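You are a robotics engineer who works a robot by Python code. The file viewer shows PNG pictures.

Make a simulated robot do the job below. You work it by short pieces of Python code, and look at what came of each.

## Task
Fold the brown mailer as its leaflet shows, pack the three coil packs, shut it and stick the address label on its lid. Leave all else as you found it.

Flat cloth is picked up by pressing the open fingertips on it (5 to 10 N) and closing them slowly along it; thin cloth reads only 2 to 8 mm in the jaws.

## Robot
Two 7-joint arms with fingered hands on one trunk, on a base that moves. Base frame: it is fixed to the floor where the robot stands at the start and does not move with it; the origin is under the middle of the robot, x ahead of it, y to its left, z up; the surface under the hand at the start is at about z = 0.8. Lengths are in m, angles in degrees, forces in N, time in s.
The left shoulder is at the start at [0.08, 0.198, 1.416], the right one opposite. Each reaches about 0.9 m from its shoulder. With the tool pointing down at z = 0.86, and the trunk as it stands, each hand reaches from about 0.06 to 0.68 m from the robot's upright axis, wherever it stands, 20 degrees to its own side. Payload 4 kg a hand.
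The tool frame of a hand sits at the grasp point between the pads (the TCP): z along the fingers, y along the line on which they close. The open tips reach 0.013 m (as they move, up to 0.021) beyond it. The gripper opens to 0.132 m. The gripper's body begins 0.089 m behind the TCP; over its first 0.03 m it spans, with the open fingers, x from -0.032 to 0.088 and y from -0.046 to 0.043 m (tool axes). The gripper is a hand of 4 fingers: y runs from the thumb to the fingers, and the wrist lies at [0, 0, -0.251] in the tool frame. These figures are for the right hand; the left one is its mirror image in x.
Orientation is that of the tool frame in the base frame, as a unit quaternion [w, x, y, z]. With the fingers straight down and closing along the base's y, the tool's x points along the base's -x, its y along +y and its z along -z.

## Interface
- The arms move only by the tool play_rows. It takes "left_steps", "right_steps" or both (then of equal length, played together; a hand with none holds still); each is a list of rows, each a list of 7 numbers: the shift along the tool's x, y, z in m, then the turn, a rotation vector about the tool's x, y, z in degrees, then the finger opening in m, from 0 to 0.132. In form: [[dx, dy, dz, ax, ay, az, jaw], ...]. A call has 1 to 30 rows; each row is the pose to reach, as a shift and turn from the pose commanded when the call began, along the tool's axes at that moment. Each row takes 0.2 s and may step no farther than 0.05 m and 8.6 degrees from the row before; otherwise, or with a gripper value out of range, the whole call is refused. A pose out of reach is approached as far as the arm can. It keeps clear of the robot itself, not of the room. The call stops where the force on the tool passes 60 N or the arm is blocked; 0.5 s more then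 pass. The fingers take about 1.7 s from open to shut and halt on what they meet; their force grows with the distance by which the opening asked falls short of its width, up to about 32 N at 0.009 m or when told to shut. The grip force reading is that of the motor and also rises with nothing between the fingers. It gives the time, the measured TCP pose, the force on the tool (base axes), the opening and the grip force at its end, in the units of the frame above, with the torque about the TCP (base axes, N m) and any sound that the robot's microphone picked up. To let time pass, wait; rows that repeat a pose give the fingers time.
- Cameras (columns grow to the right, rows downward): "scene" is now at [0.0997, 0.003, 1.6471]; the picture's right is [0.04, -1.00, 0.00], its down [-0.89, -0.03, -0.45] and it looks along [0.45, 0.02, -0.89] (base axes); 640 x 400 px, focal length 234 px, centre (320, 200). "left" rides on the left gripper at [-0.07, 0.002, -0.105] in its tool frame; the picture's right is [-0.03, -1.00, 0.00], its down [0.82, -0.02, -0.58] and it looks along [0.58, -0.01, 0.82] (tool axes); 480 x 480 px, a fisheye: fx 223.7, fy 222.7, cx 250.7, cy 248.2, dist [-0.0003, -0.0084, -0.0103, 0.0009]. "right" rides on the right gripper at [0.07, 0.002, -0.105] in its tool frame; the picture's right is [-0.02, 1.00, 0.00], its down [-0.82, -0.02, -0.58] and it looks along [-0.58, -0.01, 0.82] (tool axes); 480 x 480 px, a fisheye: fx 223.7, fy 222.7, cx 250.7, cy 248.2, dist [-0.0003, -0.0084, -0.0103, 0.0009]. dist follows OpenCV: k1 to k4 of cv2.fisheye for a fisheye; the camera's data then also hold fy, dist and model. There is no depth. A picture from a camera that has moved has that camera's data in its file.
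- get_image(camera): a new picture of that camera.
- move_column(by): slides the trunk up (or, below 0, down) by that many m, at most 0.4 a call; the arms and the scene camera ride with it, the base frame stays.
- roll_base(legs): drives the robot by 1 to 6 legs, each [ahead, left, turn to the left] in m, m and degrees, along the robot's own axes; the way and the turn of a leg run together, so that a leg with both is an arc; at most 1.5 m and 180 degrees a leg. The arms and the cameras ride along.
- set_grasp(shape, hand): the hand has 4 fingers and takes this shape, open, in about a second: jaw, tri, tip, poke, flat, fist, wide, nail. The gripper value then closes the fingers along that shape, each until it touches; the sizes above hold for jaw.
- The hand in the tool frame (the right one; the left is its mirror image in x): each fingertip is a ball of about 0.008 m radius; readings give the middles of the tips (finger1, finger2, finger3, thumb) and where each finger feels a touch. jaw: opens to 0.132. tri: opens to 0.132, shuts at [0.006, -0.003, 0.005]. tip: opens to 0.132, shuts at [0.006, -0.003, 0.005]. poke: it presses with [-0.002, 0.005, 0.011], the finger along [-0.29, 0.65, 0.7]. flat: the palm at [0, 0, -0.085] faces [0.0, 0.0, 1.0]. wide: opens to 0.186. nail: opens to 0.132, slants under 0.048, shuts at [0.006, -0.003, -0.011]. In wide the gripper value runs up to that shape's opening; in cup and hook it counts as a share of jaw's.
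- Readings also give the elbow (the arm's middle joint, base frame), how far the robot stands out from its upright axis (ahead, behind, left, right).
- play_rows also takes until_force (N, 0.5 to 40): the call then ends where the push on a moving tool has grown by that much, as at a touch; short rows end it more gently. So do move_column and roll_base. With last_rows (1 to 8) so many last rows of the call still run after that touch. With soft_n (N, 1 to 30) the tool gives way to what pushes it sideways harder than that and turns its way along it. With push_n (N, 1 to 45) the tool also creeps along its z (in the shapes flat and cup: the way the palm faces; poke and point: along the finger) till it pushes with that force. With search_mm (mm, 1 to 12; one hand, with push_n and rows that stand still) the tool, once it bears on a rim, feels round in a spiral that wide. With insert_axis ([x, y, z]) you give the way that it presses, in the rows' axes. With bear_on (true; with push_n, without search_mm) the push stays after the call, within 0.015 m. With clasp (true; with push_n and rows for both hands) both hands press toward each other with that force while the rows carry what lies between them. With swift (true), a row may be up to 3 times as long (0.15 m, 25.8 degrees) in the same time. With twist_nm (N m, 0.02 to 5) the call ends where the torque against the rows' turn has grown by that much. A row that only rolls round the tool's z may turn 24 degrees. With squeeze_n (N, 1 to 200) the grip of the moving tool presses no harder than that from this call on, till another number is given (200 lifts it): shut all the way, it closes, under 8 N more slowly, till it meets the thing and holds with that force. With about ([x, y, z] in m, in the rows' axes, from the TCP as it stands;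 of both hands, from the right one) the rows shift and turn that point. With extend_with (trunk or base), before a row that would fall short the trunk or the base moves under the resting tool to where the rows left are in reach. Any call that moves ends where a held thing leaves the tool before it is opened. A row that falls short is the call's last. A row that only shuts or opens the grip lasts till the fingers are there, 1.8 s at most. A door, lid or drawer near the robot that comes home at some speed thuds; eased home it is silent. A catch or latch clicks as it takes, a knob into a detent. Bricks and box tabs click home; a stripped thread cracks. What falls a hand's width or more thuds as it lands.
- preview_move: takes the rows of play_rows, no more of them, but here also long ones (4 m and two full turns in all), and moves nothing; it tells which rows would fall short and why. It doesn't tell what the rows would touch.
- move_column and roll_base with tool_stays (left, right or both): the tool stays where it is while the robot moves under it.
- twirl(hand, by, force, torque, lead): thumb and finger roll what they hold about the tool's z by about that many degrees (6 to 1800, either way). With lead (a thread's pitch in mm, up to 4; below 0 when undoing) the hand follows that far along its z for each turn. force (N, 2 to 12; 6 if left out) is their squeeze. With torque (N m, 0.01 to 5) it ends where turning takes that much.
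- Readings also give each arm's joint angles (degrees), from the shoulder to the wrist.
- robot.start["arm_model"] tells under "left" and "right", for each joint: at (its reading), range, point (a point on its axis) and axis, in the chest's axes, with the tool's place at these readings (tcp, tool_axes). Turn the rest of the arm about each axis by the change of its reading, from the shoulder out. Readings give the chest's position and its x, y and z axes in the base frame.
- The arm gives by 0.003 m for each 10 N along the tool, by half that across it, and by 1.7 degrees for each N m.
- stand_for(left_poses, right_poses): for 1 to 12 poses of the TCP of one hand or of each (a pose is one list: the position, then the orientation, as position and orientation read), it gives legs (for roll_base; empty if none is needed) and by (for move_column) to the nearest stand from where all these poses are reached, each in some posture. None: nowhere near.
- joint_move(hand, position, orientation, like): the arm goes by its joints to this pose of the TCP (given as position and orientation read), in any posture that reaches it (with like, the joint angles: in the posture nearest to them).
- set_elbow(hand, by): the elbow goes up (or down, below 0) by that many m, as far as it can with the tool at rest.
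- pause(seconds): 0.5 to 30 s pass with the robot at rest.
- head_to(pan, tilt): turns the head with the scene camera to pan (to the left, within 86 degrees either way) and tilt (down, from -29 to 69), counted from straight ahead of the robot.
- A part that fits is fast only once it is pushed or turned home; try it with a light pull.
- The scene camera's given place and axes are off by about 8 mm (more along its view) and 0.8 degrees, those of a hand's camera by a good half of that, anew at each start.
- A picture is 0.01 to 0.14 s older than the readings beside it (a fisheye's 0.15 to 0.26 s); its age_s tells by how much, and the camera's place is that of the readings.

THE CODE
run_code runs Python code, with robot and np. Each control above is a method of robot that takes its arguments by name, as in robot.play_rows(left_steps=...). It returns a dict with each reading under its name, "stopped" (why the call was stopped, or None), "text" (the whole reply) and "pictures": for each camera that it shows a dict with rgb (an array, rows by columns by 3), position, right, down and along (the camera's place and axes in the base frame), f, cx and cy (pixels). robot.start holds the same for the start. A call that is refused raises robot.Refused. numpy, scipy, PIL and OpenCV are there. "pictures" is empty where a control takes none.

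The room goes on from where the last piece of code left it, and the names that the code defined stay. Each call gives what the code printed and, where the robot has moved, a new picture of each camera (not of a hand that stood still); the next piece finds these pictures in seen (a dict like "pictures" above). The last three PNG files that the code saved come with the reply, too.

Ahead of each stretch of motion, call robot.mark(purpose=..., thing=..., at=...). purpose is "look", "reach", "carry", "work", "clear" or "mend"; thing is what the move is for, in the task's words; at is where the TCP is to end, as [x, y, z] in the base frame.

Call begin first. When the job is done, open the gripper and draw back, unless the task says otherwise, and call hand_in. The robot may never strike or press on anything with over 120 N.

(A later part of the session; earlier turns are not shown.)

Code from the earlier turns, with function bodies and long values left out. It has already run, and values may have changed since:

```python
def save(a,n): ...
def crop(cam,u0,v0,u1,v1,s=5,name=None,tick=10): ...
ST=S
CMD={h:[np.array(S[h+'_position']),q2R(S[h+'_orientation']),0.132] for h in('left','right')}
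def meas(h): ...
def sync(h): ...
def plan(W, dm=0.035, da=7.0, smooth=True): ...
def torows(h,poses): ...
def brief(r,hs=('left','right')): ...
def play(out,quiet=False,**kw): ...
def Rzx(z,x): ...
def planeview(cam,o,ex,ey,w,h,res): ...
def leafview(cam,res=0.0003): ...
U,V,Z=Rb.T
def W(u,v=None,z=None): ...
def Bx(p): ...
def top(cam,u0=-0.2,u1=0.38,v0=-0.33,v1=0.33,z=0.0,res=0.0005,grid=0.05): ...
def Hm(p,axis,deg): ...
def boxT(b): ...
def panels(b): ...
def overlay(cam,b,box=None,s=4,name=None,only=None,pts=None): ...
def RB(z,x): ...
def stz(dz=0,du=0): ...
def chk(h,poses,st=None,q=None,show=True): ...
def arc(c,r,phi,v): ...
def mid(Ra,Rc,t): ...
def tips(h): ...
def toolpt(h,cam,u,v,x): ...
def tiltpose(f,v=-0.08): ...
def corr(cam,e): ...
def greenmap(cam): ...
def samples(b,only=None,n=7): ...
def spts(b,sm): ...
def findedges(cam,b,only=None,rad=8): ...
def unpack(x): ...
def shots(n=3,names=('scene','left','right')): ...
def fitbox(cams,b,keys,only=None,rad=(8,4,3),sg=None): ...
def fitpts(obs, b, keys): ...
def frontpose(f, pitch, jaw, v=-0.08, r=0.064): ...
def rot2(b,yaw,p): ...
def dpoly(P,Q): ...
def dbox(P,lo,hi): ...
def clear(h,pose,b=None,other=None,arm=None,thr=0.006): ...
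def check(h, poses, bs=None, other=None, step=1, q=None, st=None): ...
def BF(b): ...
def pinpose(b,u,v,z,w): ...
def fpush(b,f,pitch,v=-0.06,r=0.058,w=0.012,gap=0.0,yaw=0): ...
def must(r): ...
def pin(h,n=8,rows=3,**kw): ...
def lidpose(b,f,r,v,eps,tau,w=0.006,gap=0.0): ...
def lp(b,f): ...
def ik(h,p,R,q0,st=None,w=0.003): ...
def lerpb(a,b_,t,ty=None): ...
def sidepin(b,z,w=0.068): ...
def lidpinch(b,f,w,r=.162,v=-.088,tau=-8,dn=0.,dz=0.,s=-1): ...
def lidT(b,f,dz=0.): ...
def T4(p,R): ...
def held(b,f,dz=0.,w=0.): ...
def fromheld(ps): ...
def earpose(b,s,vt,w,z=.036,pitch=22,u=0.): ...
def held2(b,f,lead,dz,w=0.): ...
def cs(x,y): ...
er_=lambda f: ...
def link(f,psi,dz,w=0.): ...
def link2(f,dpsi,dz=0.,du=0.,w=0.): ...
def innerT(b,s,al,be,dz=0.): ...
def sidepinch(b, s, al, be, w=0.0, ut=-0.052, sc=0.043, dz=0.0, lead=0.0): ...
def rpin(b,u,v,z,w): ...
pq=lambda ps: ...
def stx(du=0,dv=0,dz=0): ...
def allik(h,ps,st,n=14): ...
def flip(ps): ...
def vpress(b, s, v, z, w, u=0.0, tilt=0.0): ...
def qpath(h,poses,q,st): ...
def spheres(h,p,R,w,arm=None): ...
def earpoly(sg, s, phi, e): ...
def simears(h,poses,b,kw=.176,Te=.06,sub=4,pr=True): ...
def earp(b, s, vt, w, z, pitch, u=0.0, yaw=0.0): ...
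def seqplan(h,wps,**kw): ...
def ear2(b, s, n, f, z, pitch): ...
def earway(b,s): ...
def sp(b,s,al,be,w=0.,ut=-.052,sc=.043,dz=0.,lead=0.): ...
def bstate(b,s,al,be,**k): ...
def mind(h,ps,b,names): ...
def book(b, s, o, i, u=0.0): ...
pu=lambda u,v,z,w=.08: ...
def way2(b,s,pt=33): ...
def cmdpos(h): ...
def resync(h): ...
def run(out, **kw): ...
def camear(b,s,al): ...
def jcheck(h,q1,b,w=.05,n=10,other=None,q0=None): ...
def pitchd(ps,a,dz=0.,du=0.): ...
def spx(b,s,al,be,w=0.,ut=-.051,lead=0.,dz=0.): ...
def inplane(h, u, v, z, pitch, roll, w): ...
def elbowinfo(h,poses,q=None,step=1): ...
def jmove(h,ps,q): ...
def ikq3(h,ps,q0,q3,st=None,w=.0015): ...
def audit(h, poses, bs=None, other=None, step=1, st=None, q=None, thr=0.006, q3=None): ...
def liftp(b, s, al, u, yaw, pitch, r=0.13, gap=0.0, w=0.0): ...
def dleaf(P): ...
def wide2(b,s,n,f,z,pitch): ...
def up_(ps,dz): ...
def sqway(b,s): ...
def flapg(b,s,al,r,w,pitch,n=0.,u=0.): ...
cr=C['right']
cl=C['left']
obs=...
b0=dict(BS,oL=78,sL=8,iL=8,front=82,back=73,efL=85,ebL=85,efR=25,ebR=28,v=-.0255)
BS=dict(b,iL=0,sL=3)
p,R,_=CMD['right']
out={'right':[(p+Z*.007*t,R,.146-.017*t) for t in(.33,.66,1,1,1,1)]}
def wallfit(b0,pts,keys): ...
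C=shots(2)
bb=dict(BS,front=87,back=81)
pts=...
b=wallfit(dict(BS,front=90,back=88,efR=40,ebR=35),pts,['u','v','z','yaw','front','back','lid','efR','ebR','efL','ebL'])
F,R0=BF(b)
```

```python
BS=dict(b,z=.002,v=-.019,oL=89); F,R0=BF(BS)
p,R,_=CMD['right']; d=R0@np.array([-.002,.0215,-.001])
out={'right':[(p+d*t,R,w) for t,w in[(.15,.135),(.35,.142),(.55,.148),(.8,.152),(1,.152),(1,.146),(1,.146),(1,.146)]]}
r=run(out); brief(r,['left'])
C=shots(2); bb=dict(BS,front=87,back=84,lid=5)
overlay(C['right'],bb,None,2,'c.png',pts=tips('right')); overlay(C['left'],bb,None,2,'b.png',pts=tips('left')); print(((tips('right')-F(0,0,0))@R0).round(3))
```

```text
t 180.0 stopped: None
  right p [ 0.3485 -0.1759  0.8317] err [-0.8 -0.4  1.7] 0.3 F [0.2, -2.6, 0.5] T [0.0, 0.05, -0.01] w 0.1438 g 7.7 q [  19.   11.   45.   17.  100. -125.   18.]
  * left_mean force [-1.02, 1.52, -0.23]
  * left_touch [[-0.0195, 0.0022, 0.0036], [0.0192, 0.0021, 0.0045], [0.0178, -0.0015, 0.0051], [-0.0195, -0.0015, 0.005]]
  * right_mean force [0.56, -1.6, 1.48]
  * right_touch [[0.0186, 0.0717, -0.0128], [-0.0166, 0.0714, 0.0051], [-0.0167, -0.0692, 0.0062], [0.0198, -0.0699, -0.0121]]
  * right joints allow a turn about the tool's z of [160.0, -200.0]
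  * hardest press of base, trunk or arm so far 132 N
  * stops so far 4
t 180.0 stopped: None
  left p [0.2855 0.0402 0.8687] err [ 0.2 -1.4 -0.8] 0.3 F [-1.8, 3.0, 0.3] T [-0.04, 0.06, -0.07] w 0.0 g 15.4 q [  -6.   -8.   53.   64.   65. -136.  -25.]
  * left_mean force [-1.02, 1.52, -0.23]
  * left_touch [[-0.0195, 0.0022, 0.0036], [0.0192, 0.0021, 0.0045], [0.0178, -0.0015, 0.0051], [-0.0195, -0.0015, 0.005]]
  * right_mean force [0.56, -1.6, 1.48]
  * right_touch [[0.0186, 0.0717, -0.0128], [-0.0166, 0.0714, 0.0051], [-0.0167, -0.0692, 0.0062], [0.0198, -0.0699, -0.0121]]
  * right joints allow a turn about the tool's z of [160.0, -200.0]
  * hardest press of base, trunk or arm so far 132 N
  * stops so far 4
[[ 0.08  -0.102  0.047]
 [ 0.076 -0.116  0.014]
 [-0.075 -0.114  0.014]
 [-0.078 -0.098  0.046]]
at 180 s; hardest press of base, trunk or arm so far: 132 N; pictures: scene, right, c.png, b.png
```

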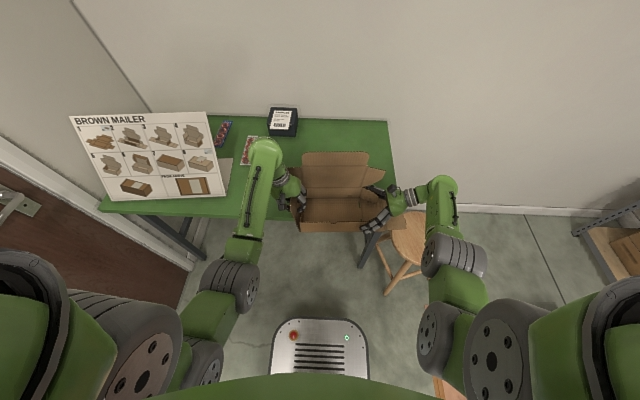

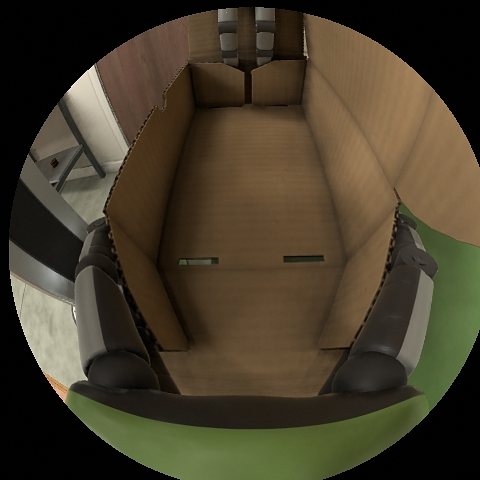

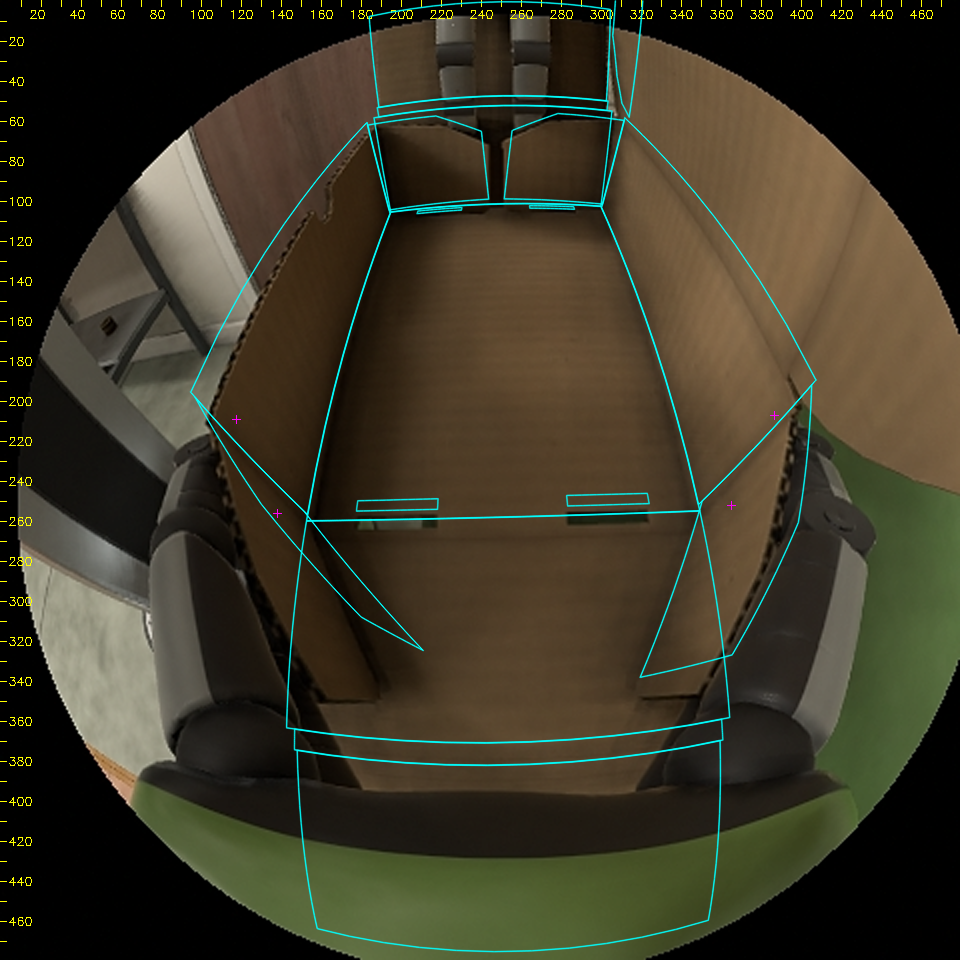

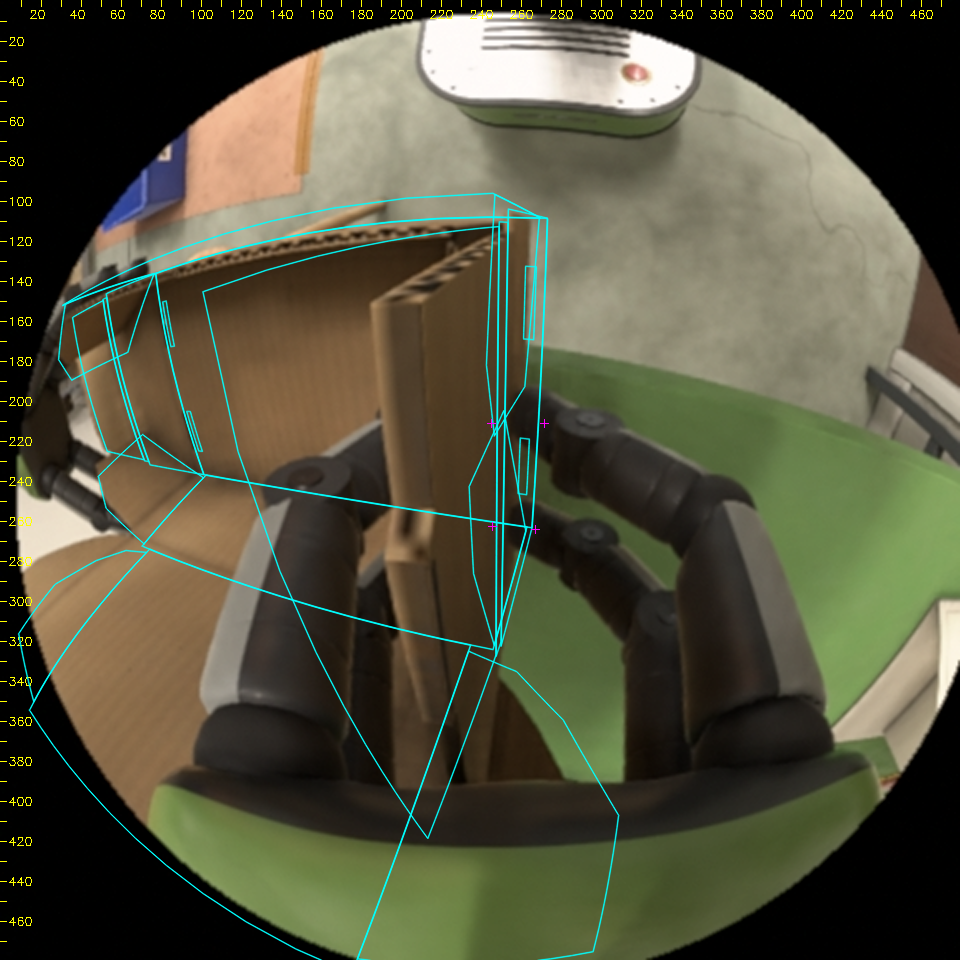

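```python
pts=[('right','front',1,104,211),('right','front',2,190,63),('right','back',1,397,203),('right','back',2,306,61),('right','slotR0',3,178,264),('right','slotR0',2,218,263),('right','slotR1',3,283,261.5),('right','slotR1',2,324,260),('left','oL',1,258,108)]
b=wallfit(dict(BS,front=91,back=90,oL=82,v=-.026),pts,['u','v','yaw','front','back','oL']); BS=dict(b,front=88,back=86,lid=4,efL=88,ebL=88,efR=25,ebR=25)
def itip(al,be,d,n=.0095):
    a,m,t=np.radians([al,al+be/2,al+be]); c=np.array([.1115,.002])+.0725*np.array([np.cos(a),np.sin(a)])+.007*np.array([np.cos(m),np.sin(m)])
    return c+d*np.array([np.cos(t),np.sin(t)])+n*np.array([np.sin(t),-np.cos(t)])
def bookway(b,s):
    W_=[];S_=[]
    for al,be,d in[(55,0,.056),(70,12,.056),(85,25,.055),(91,45,.053)]:
        i=itip(al,be,d); W_.append(book(b,s,i+[.06,-.056],i)); S_.append((al,be))
    for al,be,d,o in[(91,70,.05,(.125,.052)),(91,95,.047,(.1225,.05)),(90,120,.045,(.1215,.046)),(90,145,.045,(.121,.038)),(90,163,.045,(.121,.032)),(90,178,.045,(.121,.029))]:
        W_.append(book(b,s,o,itip(al,be,d))); S_.append((al,be))
    return W_,S_
BW,SS=bookway(BS,1); RH=(*meas('right'),.15)
audit('left',BW,[bstate(BS,1,*x) for x in SS],RH,q=np.array([22,1,38,50,101,-132,-54.]))
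print([round(w[2],3) for w in BW])
i0=itip(54,0,.056,.024)
wo=[flapg(BS,1,80,.066,.014,77),flapg(BS,1,72,.10,.018,70),flapg(BS,1,60,.14,.022,58),flapg(BS,1,54,.172,.03,50),book(BS,1,np.array([.238,.128])+[.05,-.046],[.238,.128]),book(BS,1,i0+[.06,-.056],i0)]
out=plan({'left':wo},dm=.022,da=7); audit('left',out['left'],bstate(BS,1,53,2),RH,step=3)
print(robot.preview_move(left_steps=torows('left',out['left']+BW))['text'][:300])
```

```text
[-0.5 -4.5  0.1 -2.4  0.4 -1.5 -0.5 -2.3 -1.7  1.2 -0.3  1.9  1.2  2.1  1.8  2.3  0.  -0.7] {'u': -0.0948, 'v': -0.0272, 'yaw': 3.4882, 'front': 94.3744, 'back': 93.0059, 'oL': 81.3812}
0 l [-0.109  0.203  0.083]  [  23  -10   70   33   91 -133  -54] ['iL/dist -9']
1 l [-0.106  0.161  0.107]  [  18  -14   70   42   94 -135  -45] ['iL/dist -1']
2 l [-0.103  0.113  0.112]  [  11  -16   70   46   91 -129  -42] ['iL/tip -0']
3 l [-0.101  0.082  0.1  ]  [   7  -17   70   45   86 -123  -45] ['iL/tip -0']
4 l [-0.101  0.069  0.083]  [   4  -17   70   44   80 -118  -47] ['efL/tip 5', 'ebL/tip 5', 'oL/tip 5', 'iL/tip -0']
5 l [-0.1    0.065  0.071]  [  -3  -16   70   47   67 -119  -40] ['efL/tip 2', 'ebL/tip 2', 'oL/tip 2', 'iL/tip -0']
6 l [-0.1    0.066  0.06 ]  [  -9  -15   70   45   57 -120  -35] ['efL/tip 1', 'ebL/tip 1', 'oL/tip 0', 'iL/tip -0']
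7 l [-0.101  0.069  0.047]  [ -13  -13   70   42   48 -119  -32] ['efL/tip 1', 'ebL/tip 1', 'oL/tip -0', 'iL/tip -0']
8 l [-0.101  0.075  0.039]  [ -14  -12   70   40   45 -118  -32] ['efL/tip 1', 'ebL/tip 1', 'oL/tip -0', 'iL/tip -0']
9 l [-0.101  0.08   0.034]  [ -15  -12   70   38   42 -118  -32] ['efL/tip 1', 'ebL/tip 1', 'oL/tip -0', 'iL/tip -0']
lowest q2 -17
[0.066, 0.066, 0.066, 0.066, 0.067, 0.057, 0.046, 0.034, 0.023, 0.012]
0 l [-0.103  0.097  0.074]  [  -6  -15   70   49   59 -127  -33] ['efL/tip -1', 'ebL/tip -1', 'oL/dist 3', 'sL/dist 1', 'iL/mid -7']
1 l [-0.103  0.11   0.094]  [  -2  -16   70   53   67 -132  -31] ['iL/mid -11']
2 l [-0.104  0.126  0.11 ]  [   3  -15   70   54   76 -136  -31] ['iL/mid -11']
3 l [-0.105  0.145  0.121]  [   9  -15   70   54   84 -140  -32] ['iL/tip -8']
4 l [-0.106  0.164  0.133]  [  14  -14   70   52   93 -144  -31] ['iL/tip -1']
6 l [-0.109  0.205  0.141]  [  22  -10   70   45  104 -150  -33] []
9 l [-0.111  0.234  0.093]  [  27   -7   70   31   94 -139  -52] []
10 l [-0.11   0.216  0.073]  [  25   -9   70   29   89 -132  -58] ['iL/dist 4']
lowest q2 -16
every row is in reach
left fingertips at the last pose, as now bent (base frame): [[0.274, 0.011, 0.829], [0.308, 0.022, 0.829], [0.304, 0.034, 0.83], [0.269, 0.023, 0.829]]
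at 180 s; hardest press of base, trunk or arm so far: 132 N; pictures: scene
```

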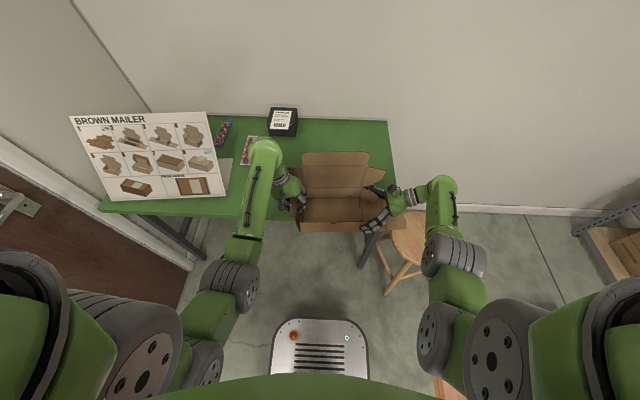

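```python
wo=[flapg(BS,1,80,.066,.012,77),flapg(BS,1,70,.10,.016,69),flapg(BS,1,57,.14,.02,56),flapg(BS,1,50,.174,.03,48),book(BS,1,np.array([.243,.125])+[.045,-.042],[.243,.125])]
out=plan({'left':wo},dm=.022,da=7); n=len(out['left']); p,R,_=CMD['right']
out['right']=[(p,R,min(.155,.146+.003*(i+1))) for i in range(n)]
robot.mark(purpose='reach',thing='mailer left inner wall',at=list(wo[-1][0])); r=run(out)
C=shots(2); b=fitbox([C['scene'],C['left'],C['right']],dict(BS,oL=47,sL=2,iL=0),['u','v','yaw','oL','front','back','lid'],rad=(6,4,3))
overlay(C['scene'],b,(220,110,440,260),4,'a.png'); overlay(C['left'],b,None,2,'b.png',pts=tips('left')); overlay(C['right'],b,None,2,'c.png',pts=tips('right'))
```

```text
t 182.6 stopped: None
  left p [0.2412 0.1814 0.907 ] err [ 0.   2.8 -0.7] 0.4 F [0.1, -0.4, -0.3] T [0.0, 0.01, 0.04] w 0.0462 g 0.1 q [  28.   -4.   60.   44.  106. -151.  -39.]
  right p [ 0.3496 -0.1747  0.8322] err [0.3 0.8 2.2] 0.2 F [-0.6, -2.4, 2.2] T [0.02, -0.01, 0.0] w 0.1414 g 3.1 q [  19.   11.   45.   17.  100. -125.   18.]
  * right_touch [[0.0199, 0.0749, -0.0011], [-0.0168, 0.0682, 0.0078], [-0.0167, -0.0655, 0.0074], [0.0182, -0.0722, -0.0003]]
  * left joints allow a turn about the tool's z of [150.0, -230.0]
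  * right joints allow a turn about the tool's z of [160.0, -200.0]
  * hardest press of base, trunk or arm so far 132 N
  * stops so far 4
[64, 8, 0] 0.65 {'u': -0.1039, 'v': -0.013, 'yaw': 3.3072, 'oL': 37.2548, 'front': 88.0, 'back': 79.0119, 'lid': 12.1336}
at 183 s; hardest press of base, trunk or arm so far: 132 N; pictures: scene, left, a.png, b.png, c.png
```

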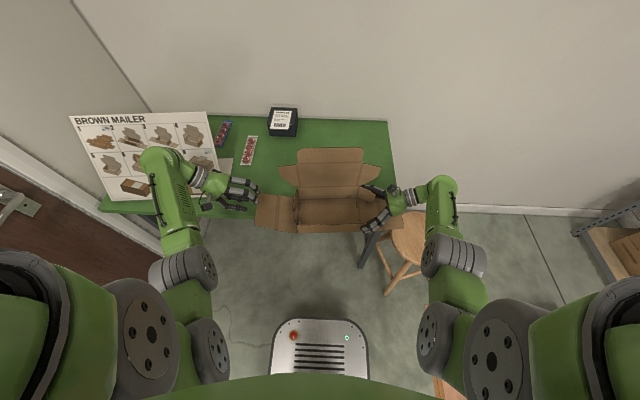

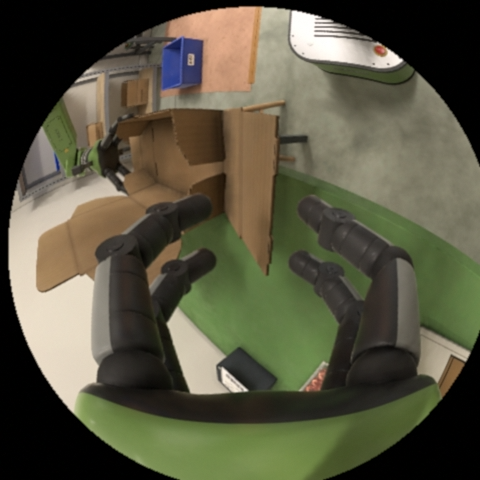

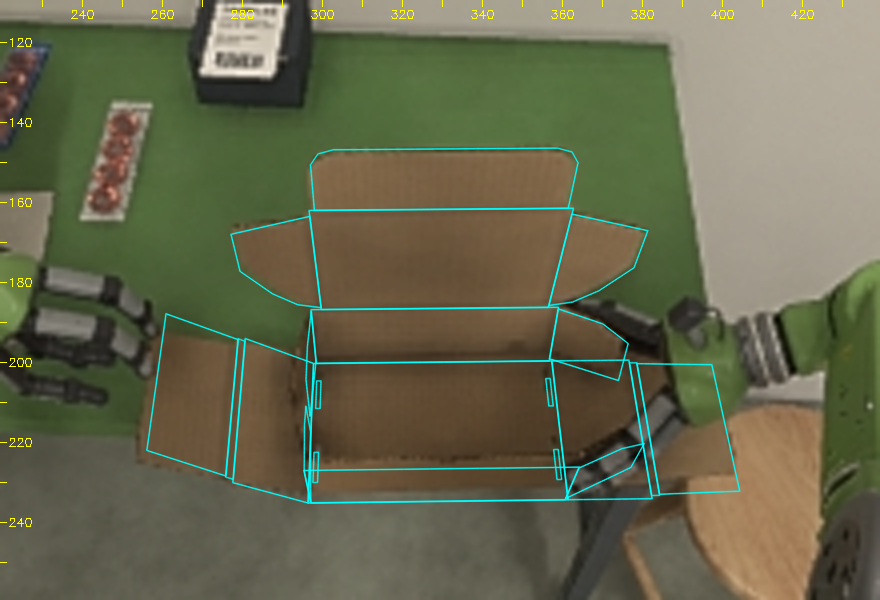

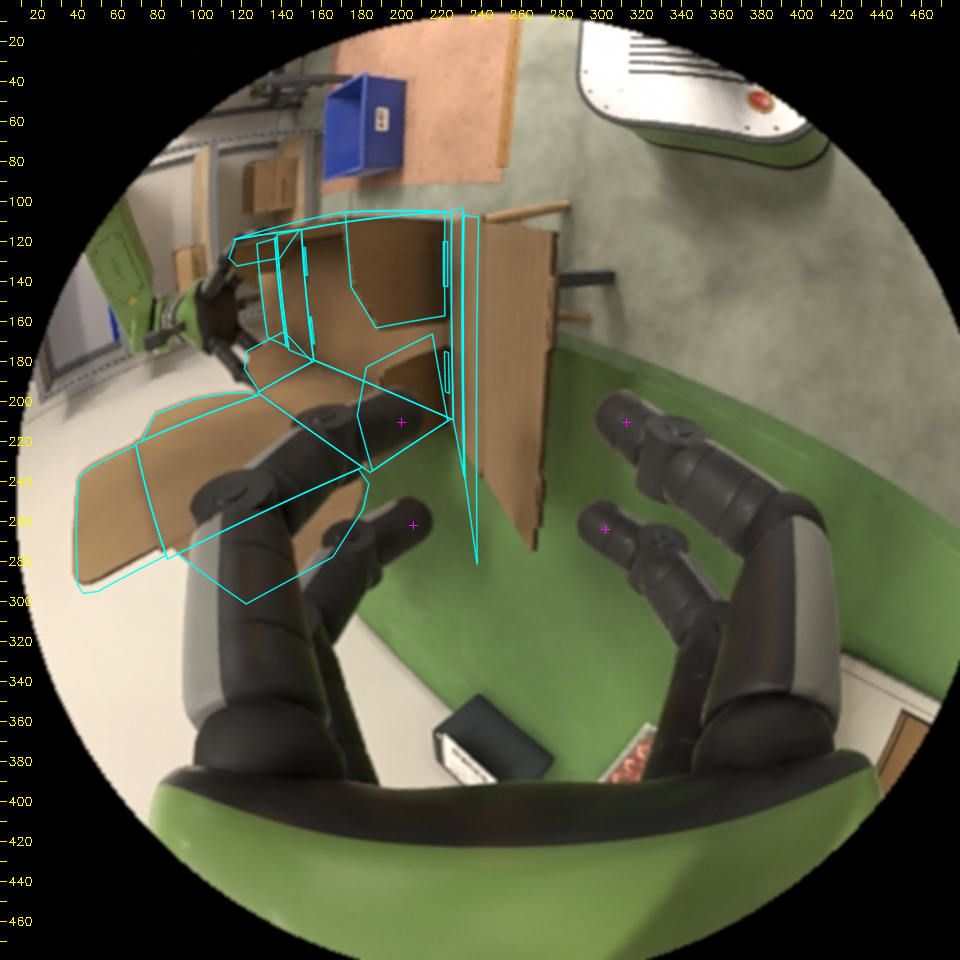

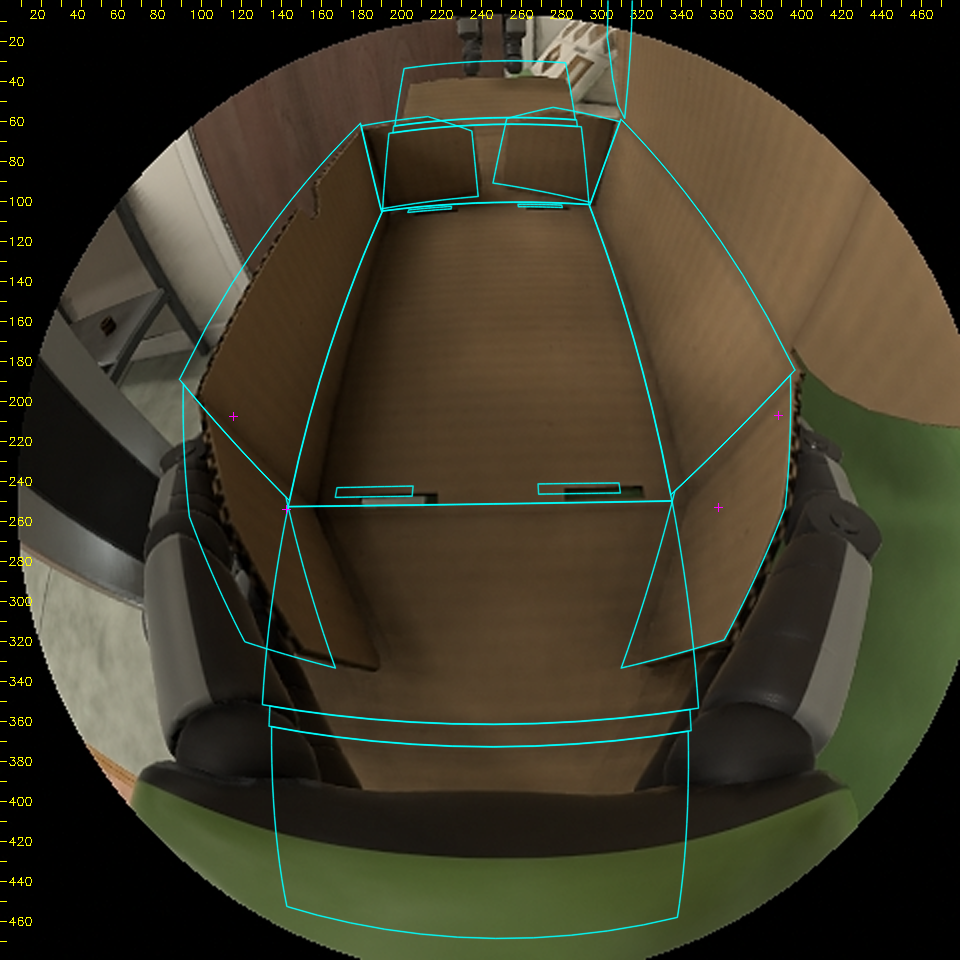

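```python
print(ST['right_fingertips'])
pts=[('right','front',1,99,195),('right','front',2,182,64),('right','back',1,399,186),('right','back',2,306,60),('right','slotR0',3,180,251.5),('right','slotR0',2,218,250),('right','slotR1',3,281,248),('right','slotR1',2,320,246),('right','efR',1,188,333),('right','ebR',1,319,333),('right','iL',1,203,41),
('left','iL',1,278,116),('left','iL',2,268,274),('left','oL',1,243,109),('left','efL',1,223,160),('left','efL',2,189,165),('left','ebL',1,224,174),('left','front',2,172,109),('scene','iL',1,254,225),('scene','iL',2,259,193),('scene','dR',4,381.5,167),('scene','iR',1,403,231)]
b=wallfit(dict(BS,oL=27,sL=0,iL=0,efL=75,ebL=75,v=-.015,yaw=5),pts,['u','v','yaw','front','back','lid','oL','iL','efL','ebL','efR','ebR'])
overlay(C['left'],b,(20,60,360,330),3,'b.png',pts=tips('left')); save(crop(C['right'],160,20,340,130,6),'c.png')
F,R0=BF(b); print(((tips('left')-F(0,0,0))@R0).round(3),((tips('right')-F(0,0,0))@R0).round(3))
```

```text
[[0.0183, 0.0827, 0.0001], [-0.0182, 0.0729, 0.0043], [-0.0177, -0.0723, 0.0059], [0.0194, -0.0788, 0.0025]]
[-2.  -2.7 -0.2 -2.9  0.8 -1.5  1.8 -2.  -2.6  0.1 -0.7  0.4  0.2  0.4  1.4  1.2  1.2  2.1 -0.   0.   2.1  1.9  0.6 -2.2 -0.2  4.1  0.2 -2.   0.3  0.9 -0.3
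  1.8  1.9 -3.4 -3.2  0.1  0.3 -0.6 -0.6 -2.1  0.2 -0.   1.6 -1.9] {'u': -0.097, 'v': -0.0148, 'yaw': 4.3052, 'front': 87.0705, 'back': 85.2625, 'lid': 7.2078, 'oL': 26.3699, 'iL': 3.6753, 'efL': 82.4105, 'ebL': 76.5556, 'efR': 29.9666, 'ebR': 27.5966}
[[-0.013  0.233  0.125]
 [ 0.023  0.233  0.124]
 [ 0.024  0.277  0.083]
 [-0.013  0.278  0.082]] [[ 0.083 -0.106  0.048]
 [ 0.073 -0.119  0.014]
 [-0.072 -0.115  0.014]
 [-0.078 -0.1    0.048]]
at 183 s; hardest press of base, trunk or arm so far: 132 N; pictures: b.png, c.png
```

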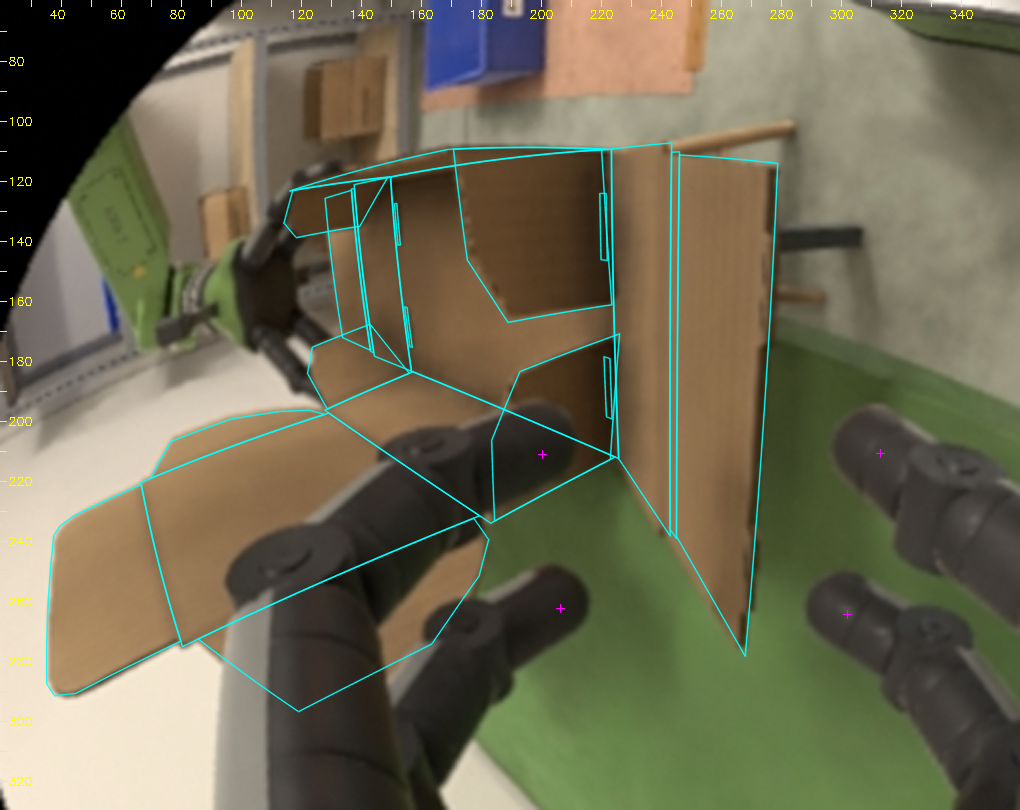

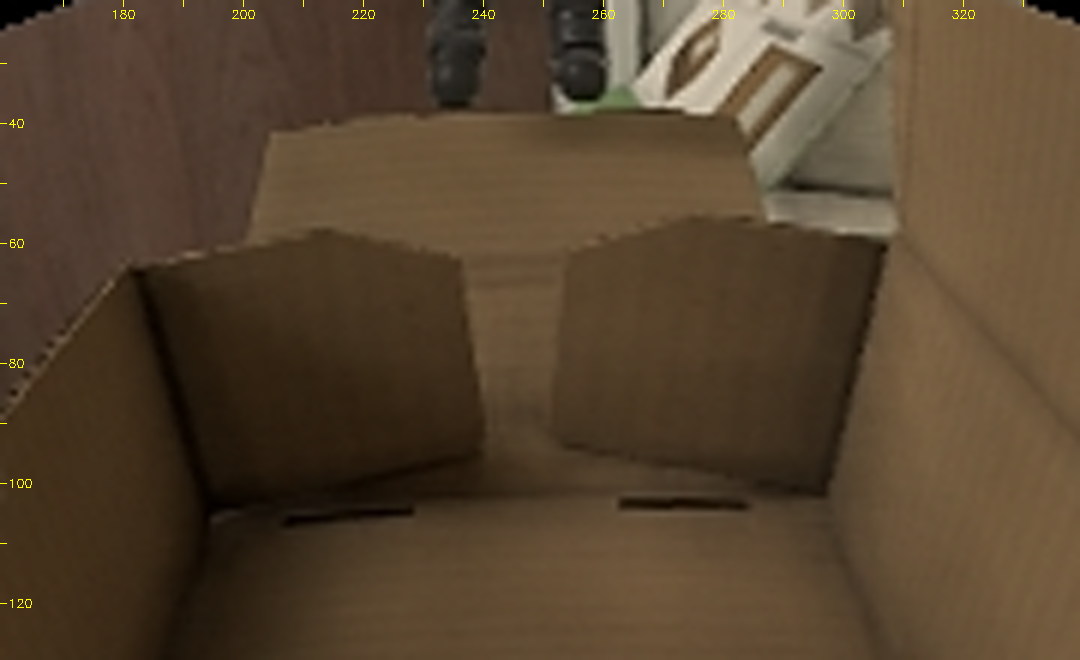

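```python
BS=b
def lowp(b,s,al,be,d,pitch,w=.04,n=.0095):
    o=itip(al,be,d,n); a=np.radians(pitch); return book(b,s,o,o+(w+.016)*np.array([-np.sin(a),np.cos(a)]))
S1=[(26,3,.085,36,.04,.02),(26,3,.058,32,.04,.016),(35,7,.058,33),(50,13,.057,36),(72,23,.056,40),(88,36,.055,46),(91,54,.052,54)]
wp=[lowp(BS,1,*x) for x in S1]; bs=[bstate(BS,1,x[0],x[1],efL=85,ebL=85) for x in S1]; RH=(*meas('right'),.15)
audit('left',wp,bs,RH)
def upp(b,s,al,be,d,pitch,w,n=.0095):
    i=itip(al,be,d,n); a=np.radians(pitch); return book(b,s,i+(w+.016)*np.array([np.sin(a),-np.cos(a)]),i)
S2=[(91,58,.075,60,.04,.011),(91,64,.054,64,.046),(91,85,.048,63,.053)]
wp2=[upp(BS,1,*x) for x in S2]+bookway(BS,1)[0][6:]; bs2=[bstate(BS,1,x[0],x[1],efL=90,ebL=90) for x in S2+SS[6:]]
audit('left',wp2,bs2,RH)
print(robot.preview_move(left_steps=torows('left',wp+wp2))['text'][:200])
```

```text
0 l [-0.116  0.239  0.086]  [  31   -2   70   15  100 -137  -61] []
1 l [-0.114  0.215  0.078]  [  30   -2   70   10  101 -132  -66] []
2 l [-0.113  0.199  0.106]  [  28   -7   70   25  107 -138  -53] ['iL/tip -0']
3 l [-0.111  0.169  0.135]  [  23  -12   70   39  109 -141  -41] ['iL/tip -0']
4 l [-0.106  0.11   0.159]  [  14  -16   70   51  104 -137  -33] ['iL/tip -0']
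5 l [-0.102  0.058  0.155]  [   4  -17   70   55   92 -130  -30] ['iL/tip -0']
6 l [-0.101  0.035  0.139]  [  -3  -16   70   55   82 -127  -28] ['iL/tip -0']
lowest q2 -17
0 l [-0.103  0.06   0.119]  [  -2  -16   70   54   77 -129  -29] ['iL/tip 2']
1 l [-0.104  0.077  0.103]  [  -2  -16   70   53   72 -128  -31] ['oL/tip 3', 'sL/tip 2', 'iL/tip -0']
2 l [-0.104  0.076  0.081]  [  -2  -17   70   50   70 -122  -37] ['efL/tip 1', 'ebL/tip 1', 'oL/tip -0', 'iL/tip 0']
3 l [-0.104  0.078  0.06 ]  [  -7  -16   70   47   58 -121  -34] ['efL/tip 3', 'ebL/tip 3', 'oL/tip 0', 'iL/tip 0']
4 l [-0.104  0.082  0.047]  [ -11  -14   70   44   49 -121  -32] ['efL/tip 2', 'ebL/tip 2', 'oL/tip -0', 'iL/tip -0']
5 l [-0.105  0.087  0.039]  [ -13  -14   70   42   45 -120  -32] ['efL/tip 2', 'ebL/tip 2', 'oL/tip -0', 'iL/tip 0']
6 l [-0.105  0.092  0.034]  [ -13  -13   70   41   43 -120  -31] ['efL/tip 2', 'ebL/tip 2', 'oL/tip -0', 'iL/tip -0']
lowest q2 -17
every row is in reach
left fingertips at the last pose, as now bent (base frame): [[0.275, -0.001, 0.83], [0.309, 0.01, 0.83], [0.29, 0.068, 0.828], [0.255, 0.058, 0.828]]
at 183 s; hardest press of base, trunk or arm so far: 132 N; pictures: scene
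```

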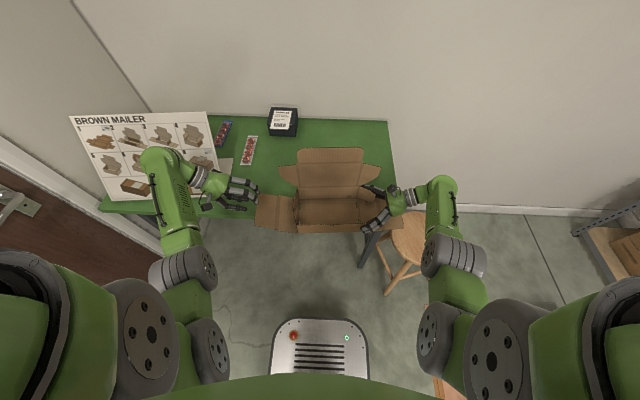

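```python
S1=[(26,3,.085,36,.045,.02),(26,3,.051,31,.045,.016),(35,7,.05,33,.045),(50,13,.05,36,.045),(72,23,.05,40,.045),(88,36,.05,46,.045),(91,54,.049,54,.045)]
wp=[lowp(BS,1,*x) for x in S1]; out=plan({'left':wp[:5]},dm=.016,da=6); out['left']+=[out['left'][-1]]*2
robot.mark(purpose='work',thing='mailer left inner wall',at=list(wp[-1][0])); r=run(out); brief(r,['right'])
C=shots(2); bb=bstate(BS,1,72,23,efL=88,ebL=88)
overlay(C['scene'],bb,(220,110,440,260),4,'a.png'); overlay(C['left'],bb,None,2,'b.png',pts=tips('left')); overlay(C['right'],bb,None,2,'c.png',pts=tips('right'))
```

```text
t 185.9 stopped: None
  left p [0.2786 0.0514 0.9562] err [1.8 0.3 1.1] 0.6 F [-0.6, 1.0, -0.5] T [0.03, 0.04, 0.02] w 0.0471 g 0.1 q [  14.  -14.   66.   55.  106. -139.  -30.]
  * left_mean force [-0.11, -0.12, -0.25]
  * right_mean force [0.07, -0.4, -0.25]
  * right_touch [[0.02, 0.0606, -0.0417], None, None, [0.02, -0.0747, -0.0026]]
  * left joints allow a turn about the tool's z of [160.0, -220.0]
  * hardest press of base, trunk or arm so far 132 N
  * stops so far 4
t 185.9 stopped: None
  right p [ 0.3487 -0.1748  0.8299] err [-0.6  0.7 -0.1] 0.3 F [0.8, -0.9, 0.0] T [0.05, 0.07, -0.05] w 0.142 g 0.4 q [  19.   11.   45.   17.  100. -125.   18.]
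  * left_mean force [-0.11, -0.12, -0.25]
  * right_mean force [0.07, -0.4, -0.25]
  * right_touch [[0.02, 0.0606, -0.0417], None, None, [0.02, -0.0747, -0.0026]]
  * left joints allow a turn about the tool's z of [160.0, -220.0]
  * hardest press of base, trunk or arm so far 132 N
  * stops so far 4
at 186 s; hardest press of base, trunk or arm so far: 132 N; pictures: scene, left, a.png, b.png, c.png
```

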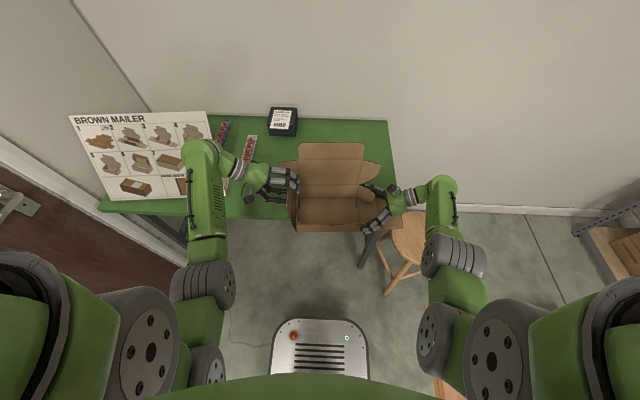

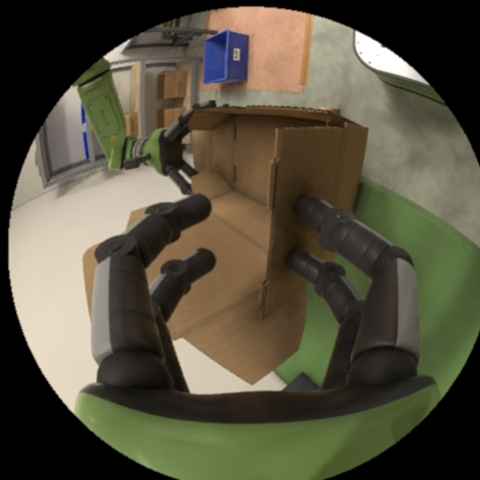

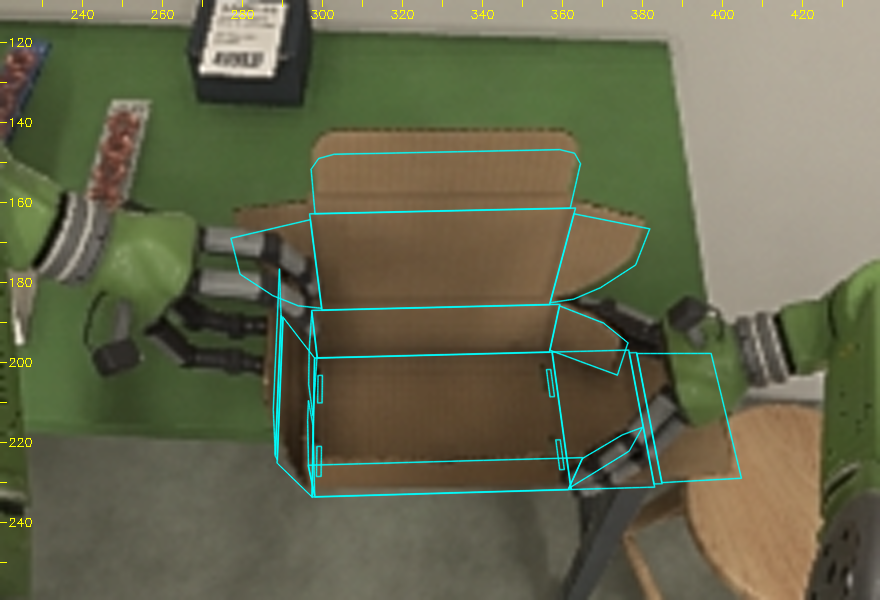

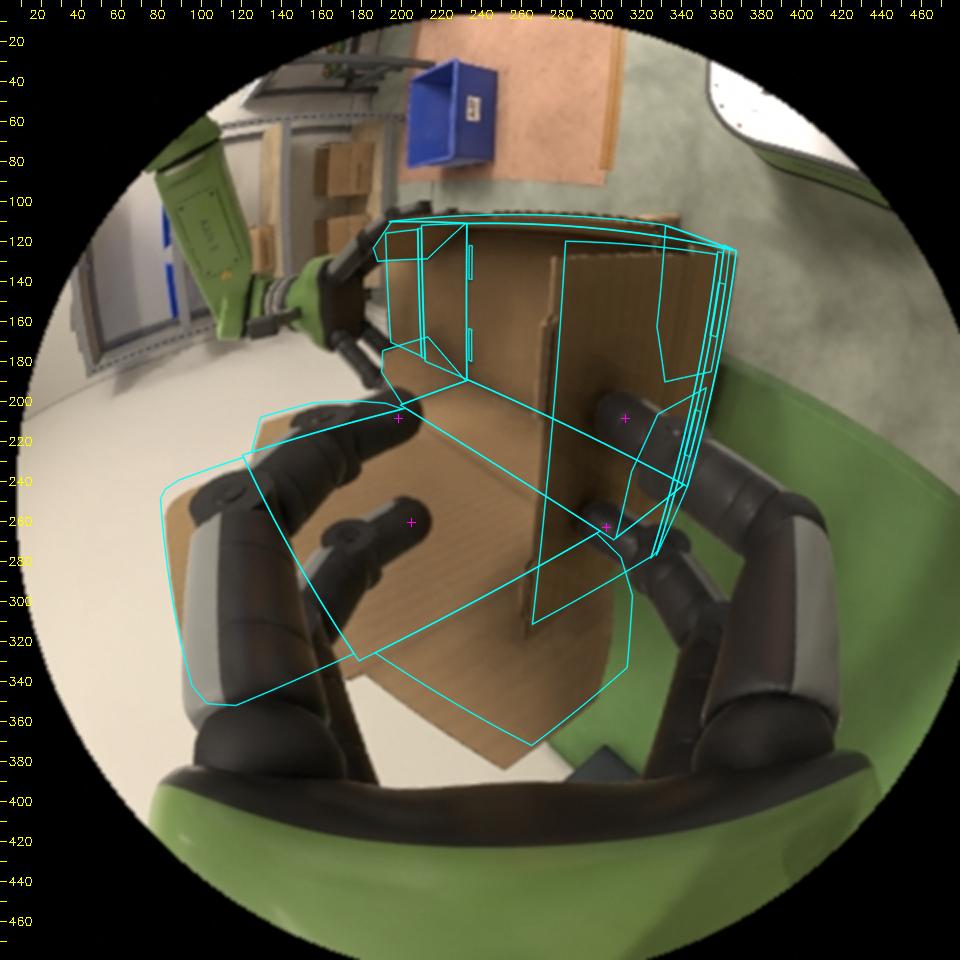

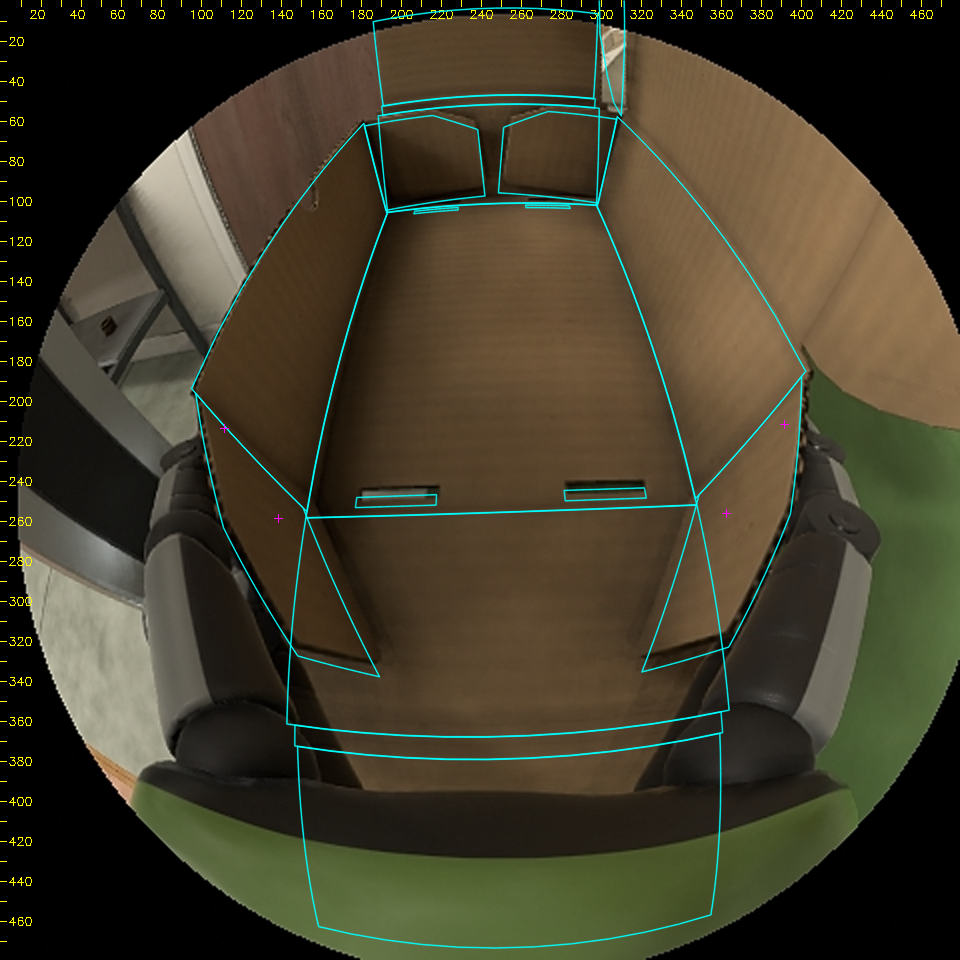

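```python
pts=[('right','front',1,96,193),('right','front',2,181,61),('right','back',1,405,182),('right','back',2,312,58),('right','slotR0',3,180,249.5),('right','slotR0',2,218.5,248),('right','slotR1',3,282,245),('right','slotR1',2,321,244),('right','efL',1,240,96),('right','ebL',1,252,92),
('left','iL',1,276,128),('left','iL',2,262,319),('left','oL',1,368,128),('left','front',2,338,108),('left','dL',4,252,384),('scene','dR',4,381,164)]
b=wallfit(bb,pts,['u','v','yaw','front','back','lid','oL','iL','efL','ebL']); BS=dict(b)
```

```text
[-4.8 -3.1 -0.4 -0.2 -0.6  1.5  0.2 -0.  -1.1 -0.6  0.4  0.   1.1  1.8  2.3  2.   3.2  1.7  0.3  0.1  3.8  1.   0.4 -6.6 -3.7  0.8 -2.5  2.3 12.4 -0.3 -0.5
 -1.4] {'u': -0.0945, 'v': -0.0121, 'yaw': 3.4396, 'front': 82.2461, 'back': 84.0634, 'lid': 0.4295, 'oL': 72.5079, 'iL': 14.365, 'efL': 101.8353, 'ebL': 81.6448}
at 186 s; hardest press of base, trunk or arm so far: 132 N; pictures: none, as the robot has not moved
```

```python
BS=dict(b,yaw=3.8,u=-.095,v=-.0145,front=86,back=84,lid=4,efL=90,ebL=90)
wp=[lowp(BS,1,*x) for x in S1[5:]]; out=plan({'left':wp},dm=.013,da=5); out['left']+=[out['left'][-1]]*2; n=len(out['left']); p,R,_=CMD['right']; out['right']=[(p,R,.15)]*n
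r=run(out)
C=shots(2); bb=bstate(BS,1,91,54)
overlay(C['scene'],bb,(250,120,420,250),5,'a.png'); overlay(C['left'],bb,None,2,'b.png',pts=tips('left')); overlay(C['right'],bb,None,2,'c.png',pts=tips('right'))
```

```text
t 188.0 stopped: None
  left p [ 0.3018 -0.019   0.937 ] err [ 0.2 -1.  -1.5] 0.2 F [0.6, 2.3, 0.6] T [0.13, 0.0, 0.02] w 0.0462 g 0.1 q [  -2.  -12.   64.   60.   84. -131.  -25.]
  right p [ 0.3475 -0.1758  0.8326] err [-1.8 -0.3  2.6] 0.4 F [-0.3, -2.3, 2.1] T [0.0, 0.01, 0.05] w 0.1431 g 1.9 q [  19.   11.   45.   17.  100. -125.   18.]
  * left_mean force [-0.29, 1.75, 0.81]
  * left_touch [None, None, [0.0136, -0.0298, 0.0149], [-0.0231, -0.0325, 0.0136]]
  * right_mean force [-0.74, -2.44, 2.12]
  * right_touch [[0.0171, 0.0585, -0.0493], [-0.0164, 0.069, 0.0061], [-0.0171, -0.0692, 0.0076], [0.019, -0.0726, -0.0042]]
  * left joints allow a turn about the tool's z of [160.0, -210.0]
  * right joints allow a turn about the tool's z of [160.0, -200.0]
  * hardest press of base, trunk or arm so far 132 N
  * stops so far 4
at 188 s; hardest press of base, trunk or arm so far: 132 N; pictures: scene, left, a.png, b.png, c.png
```

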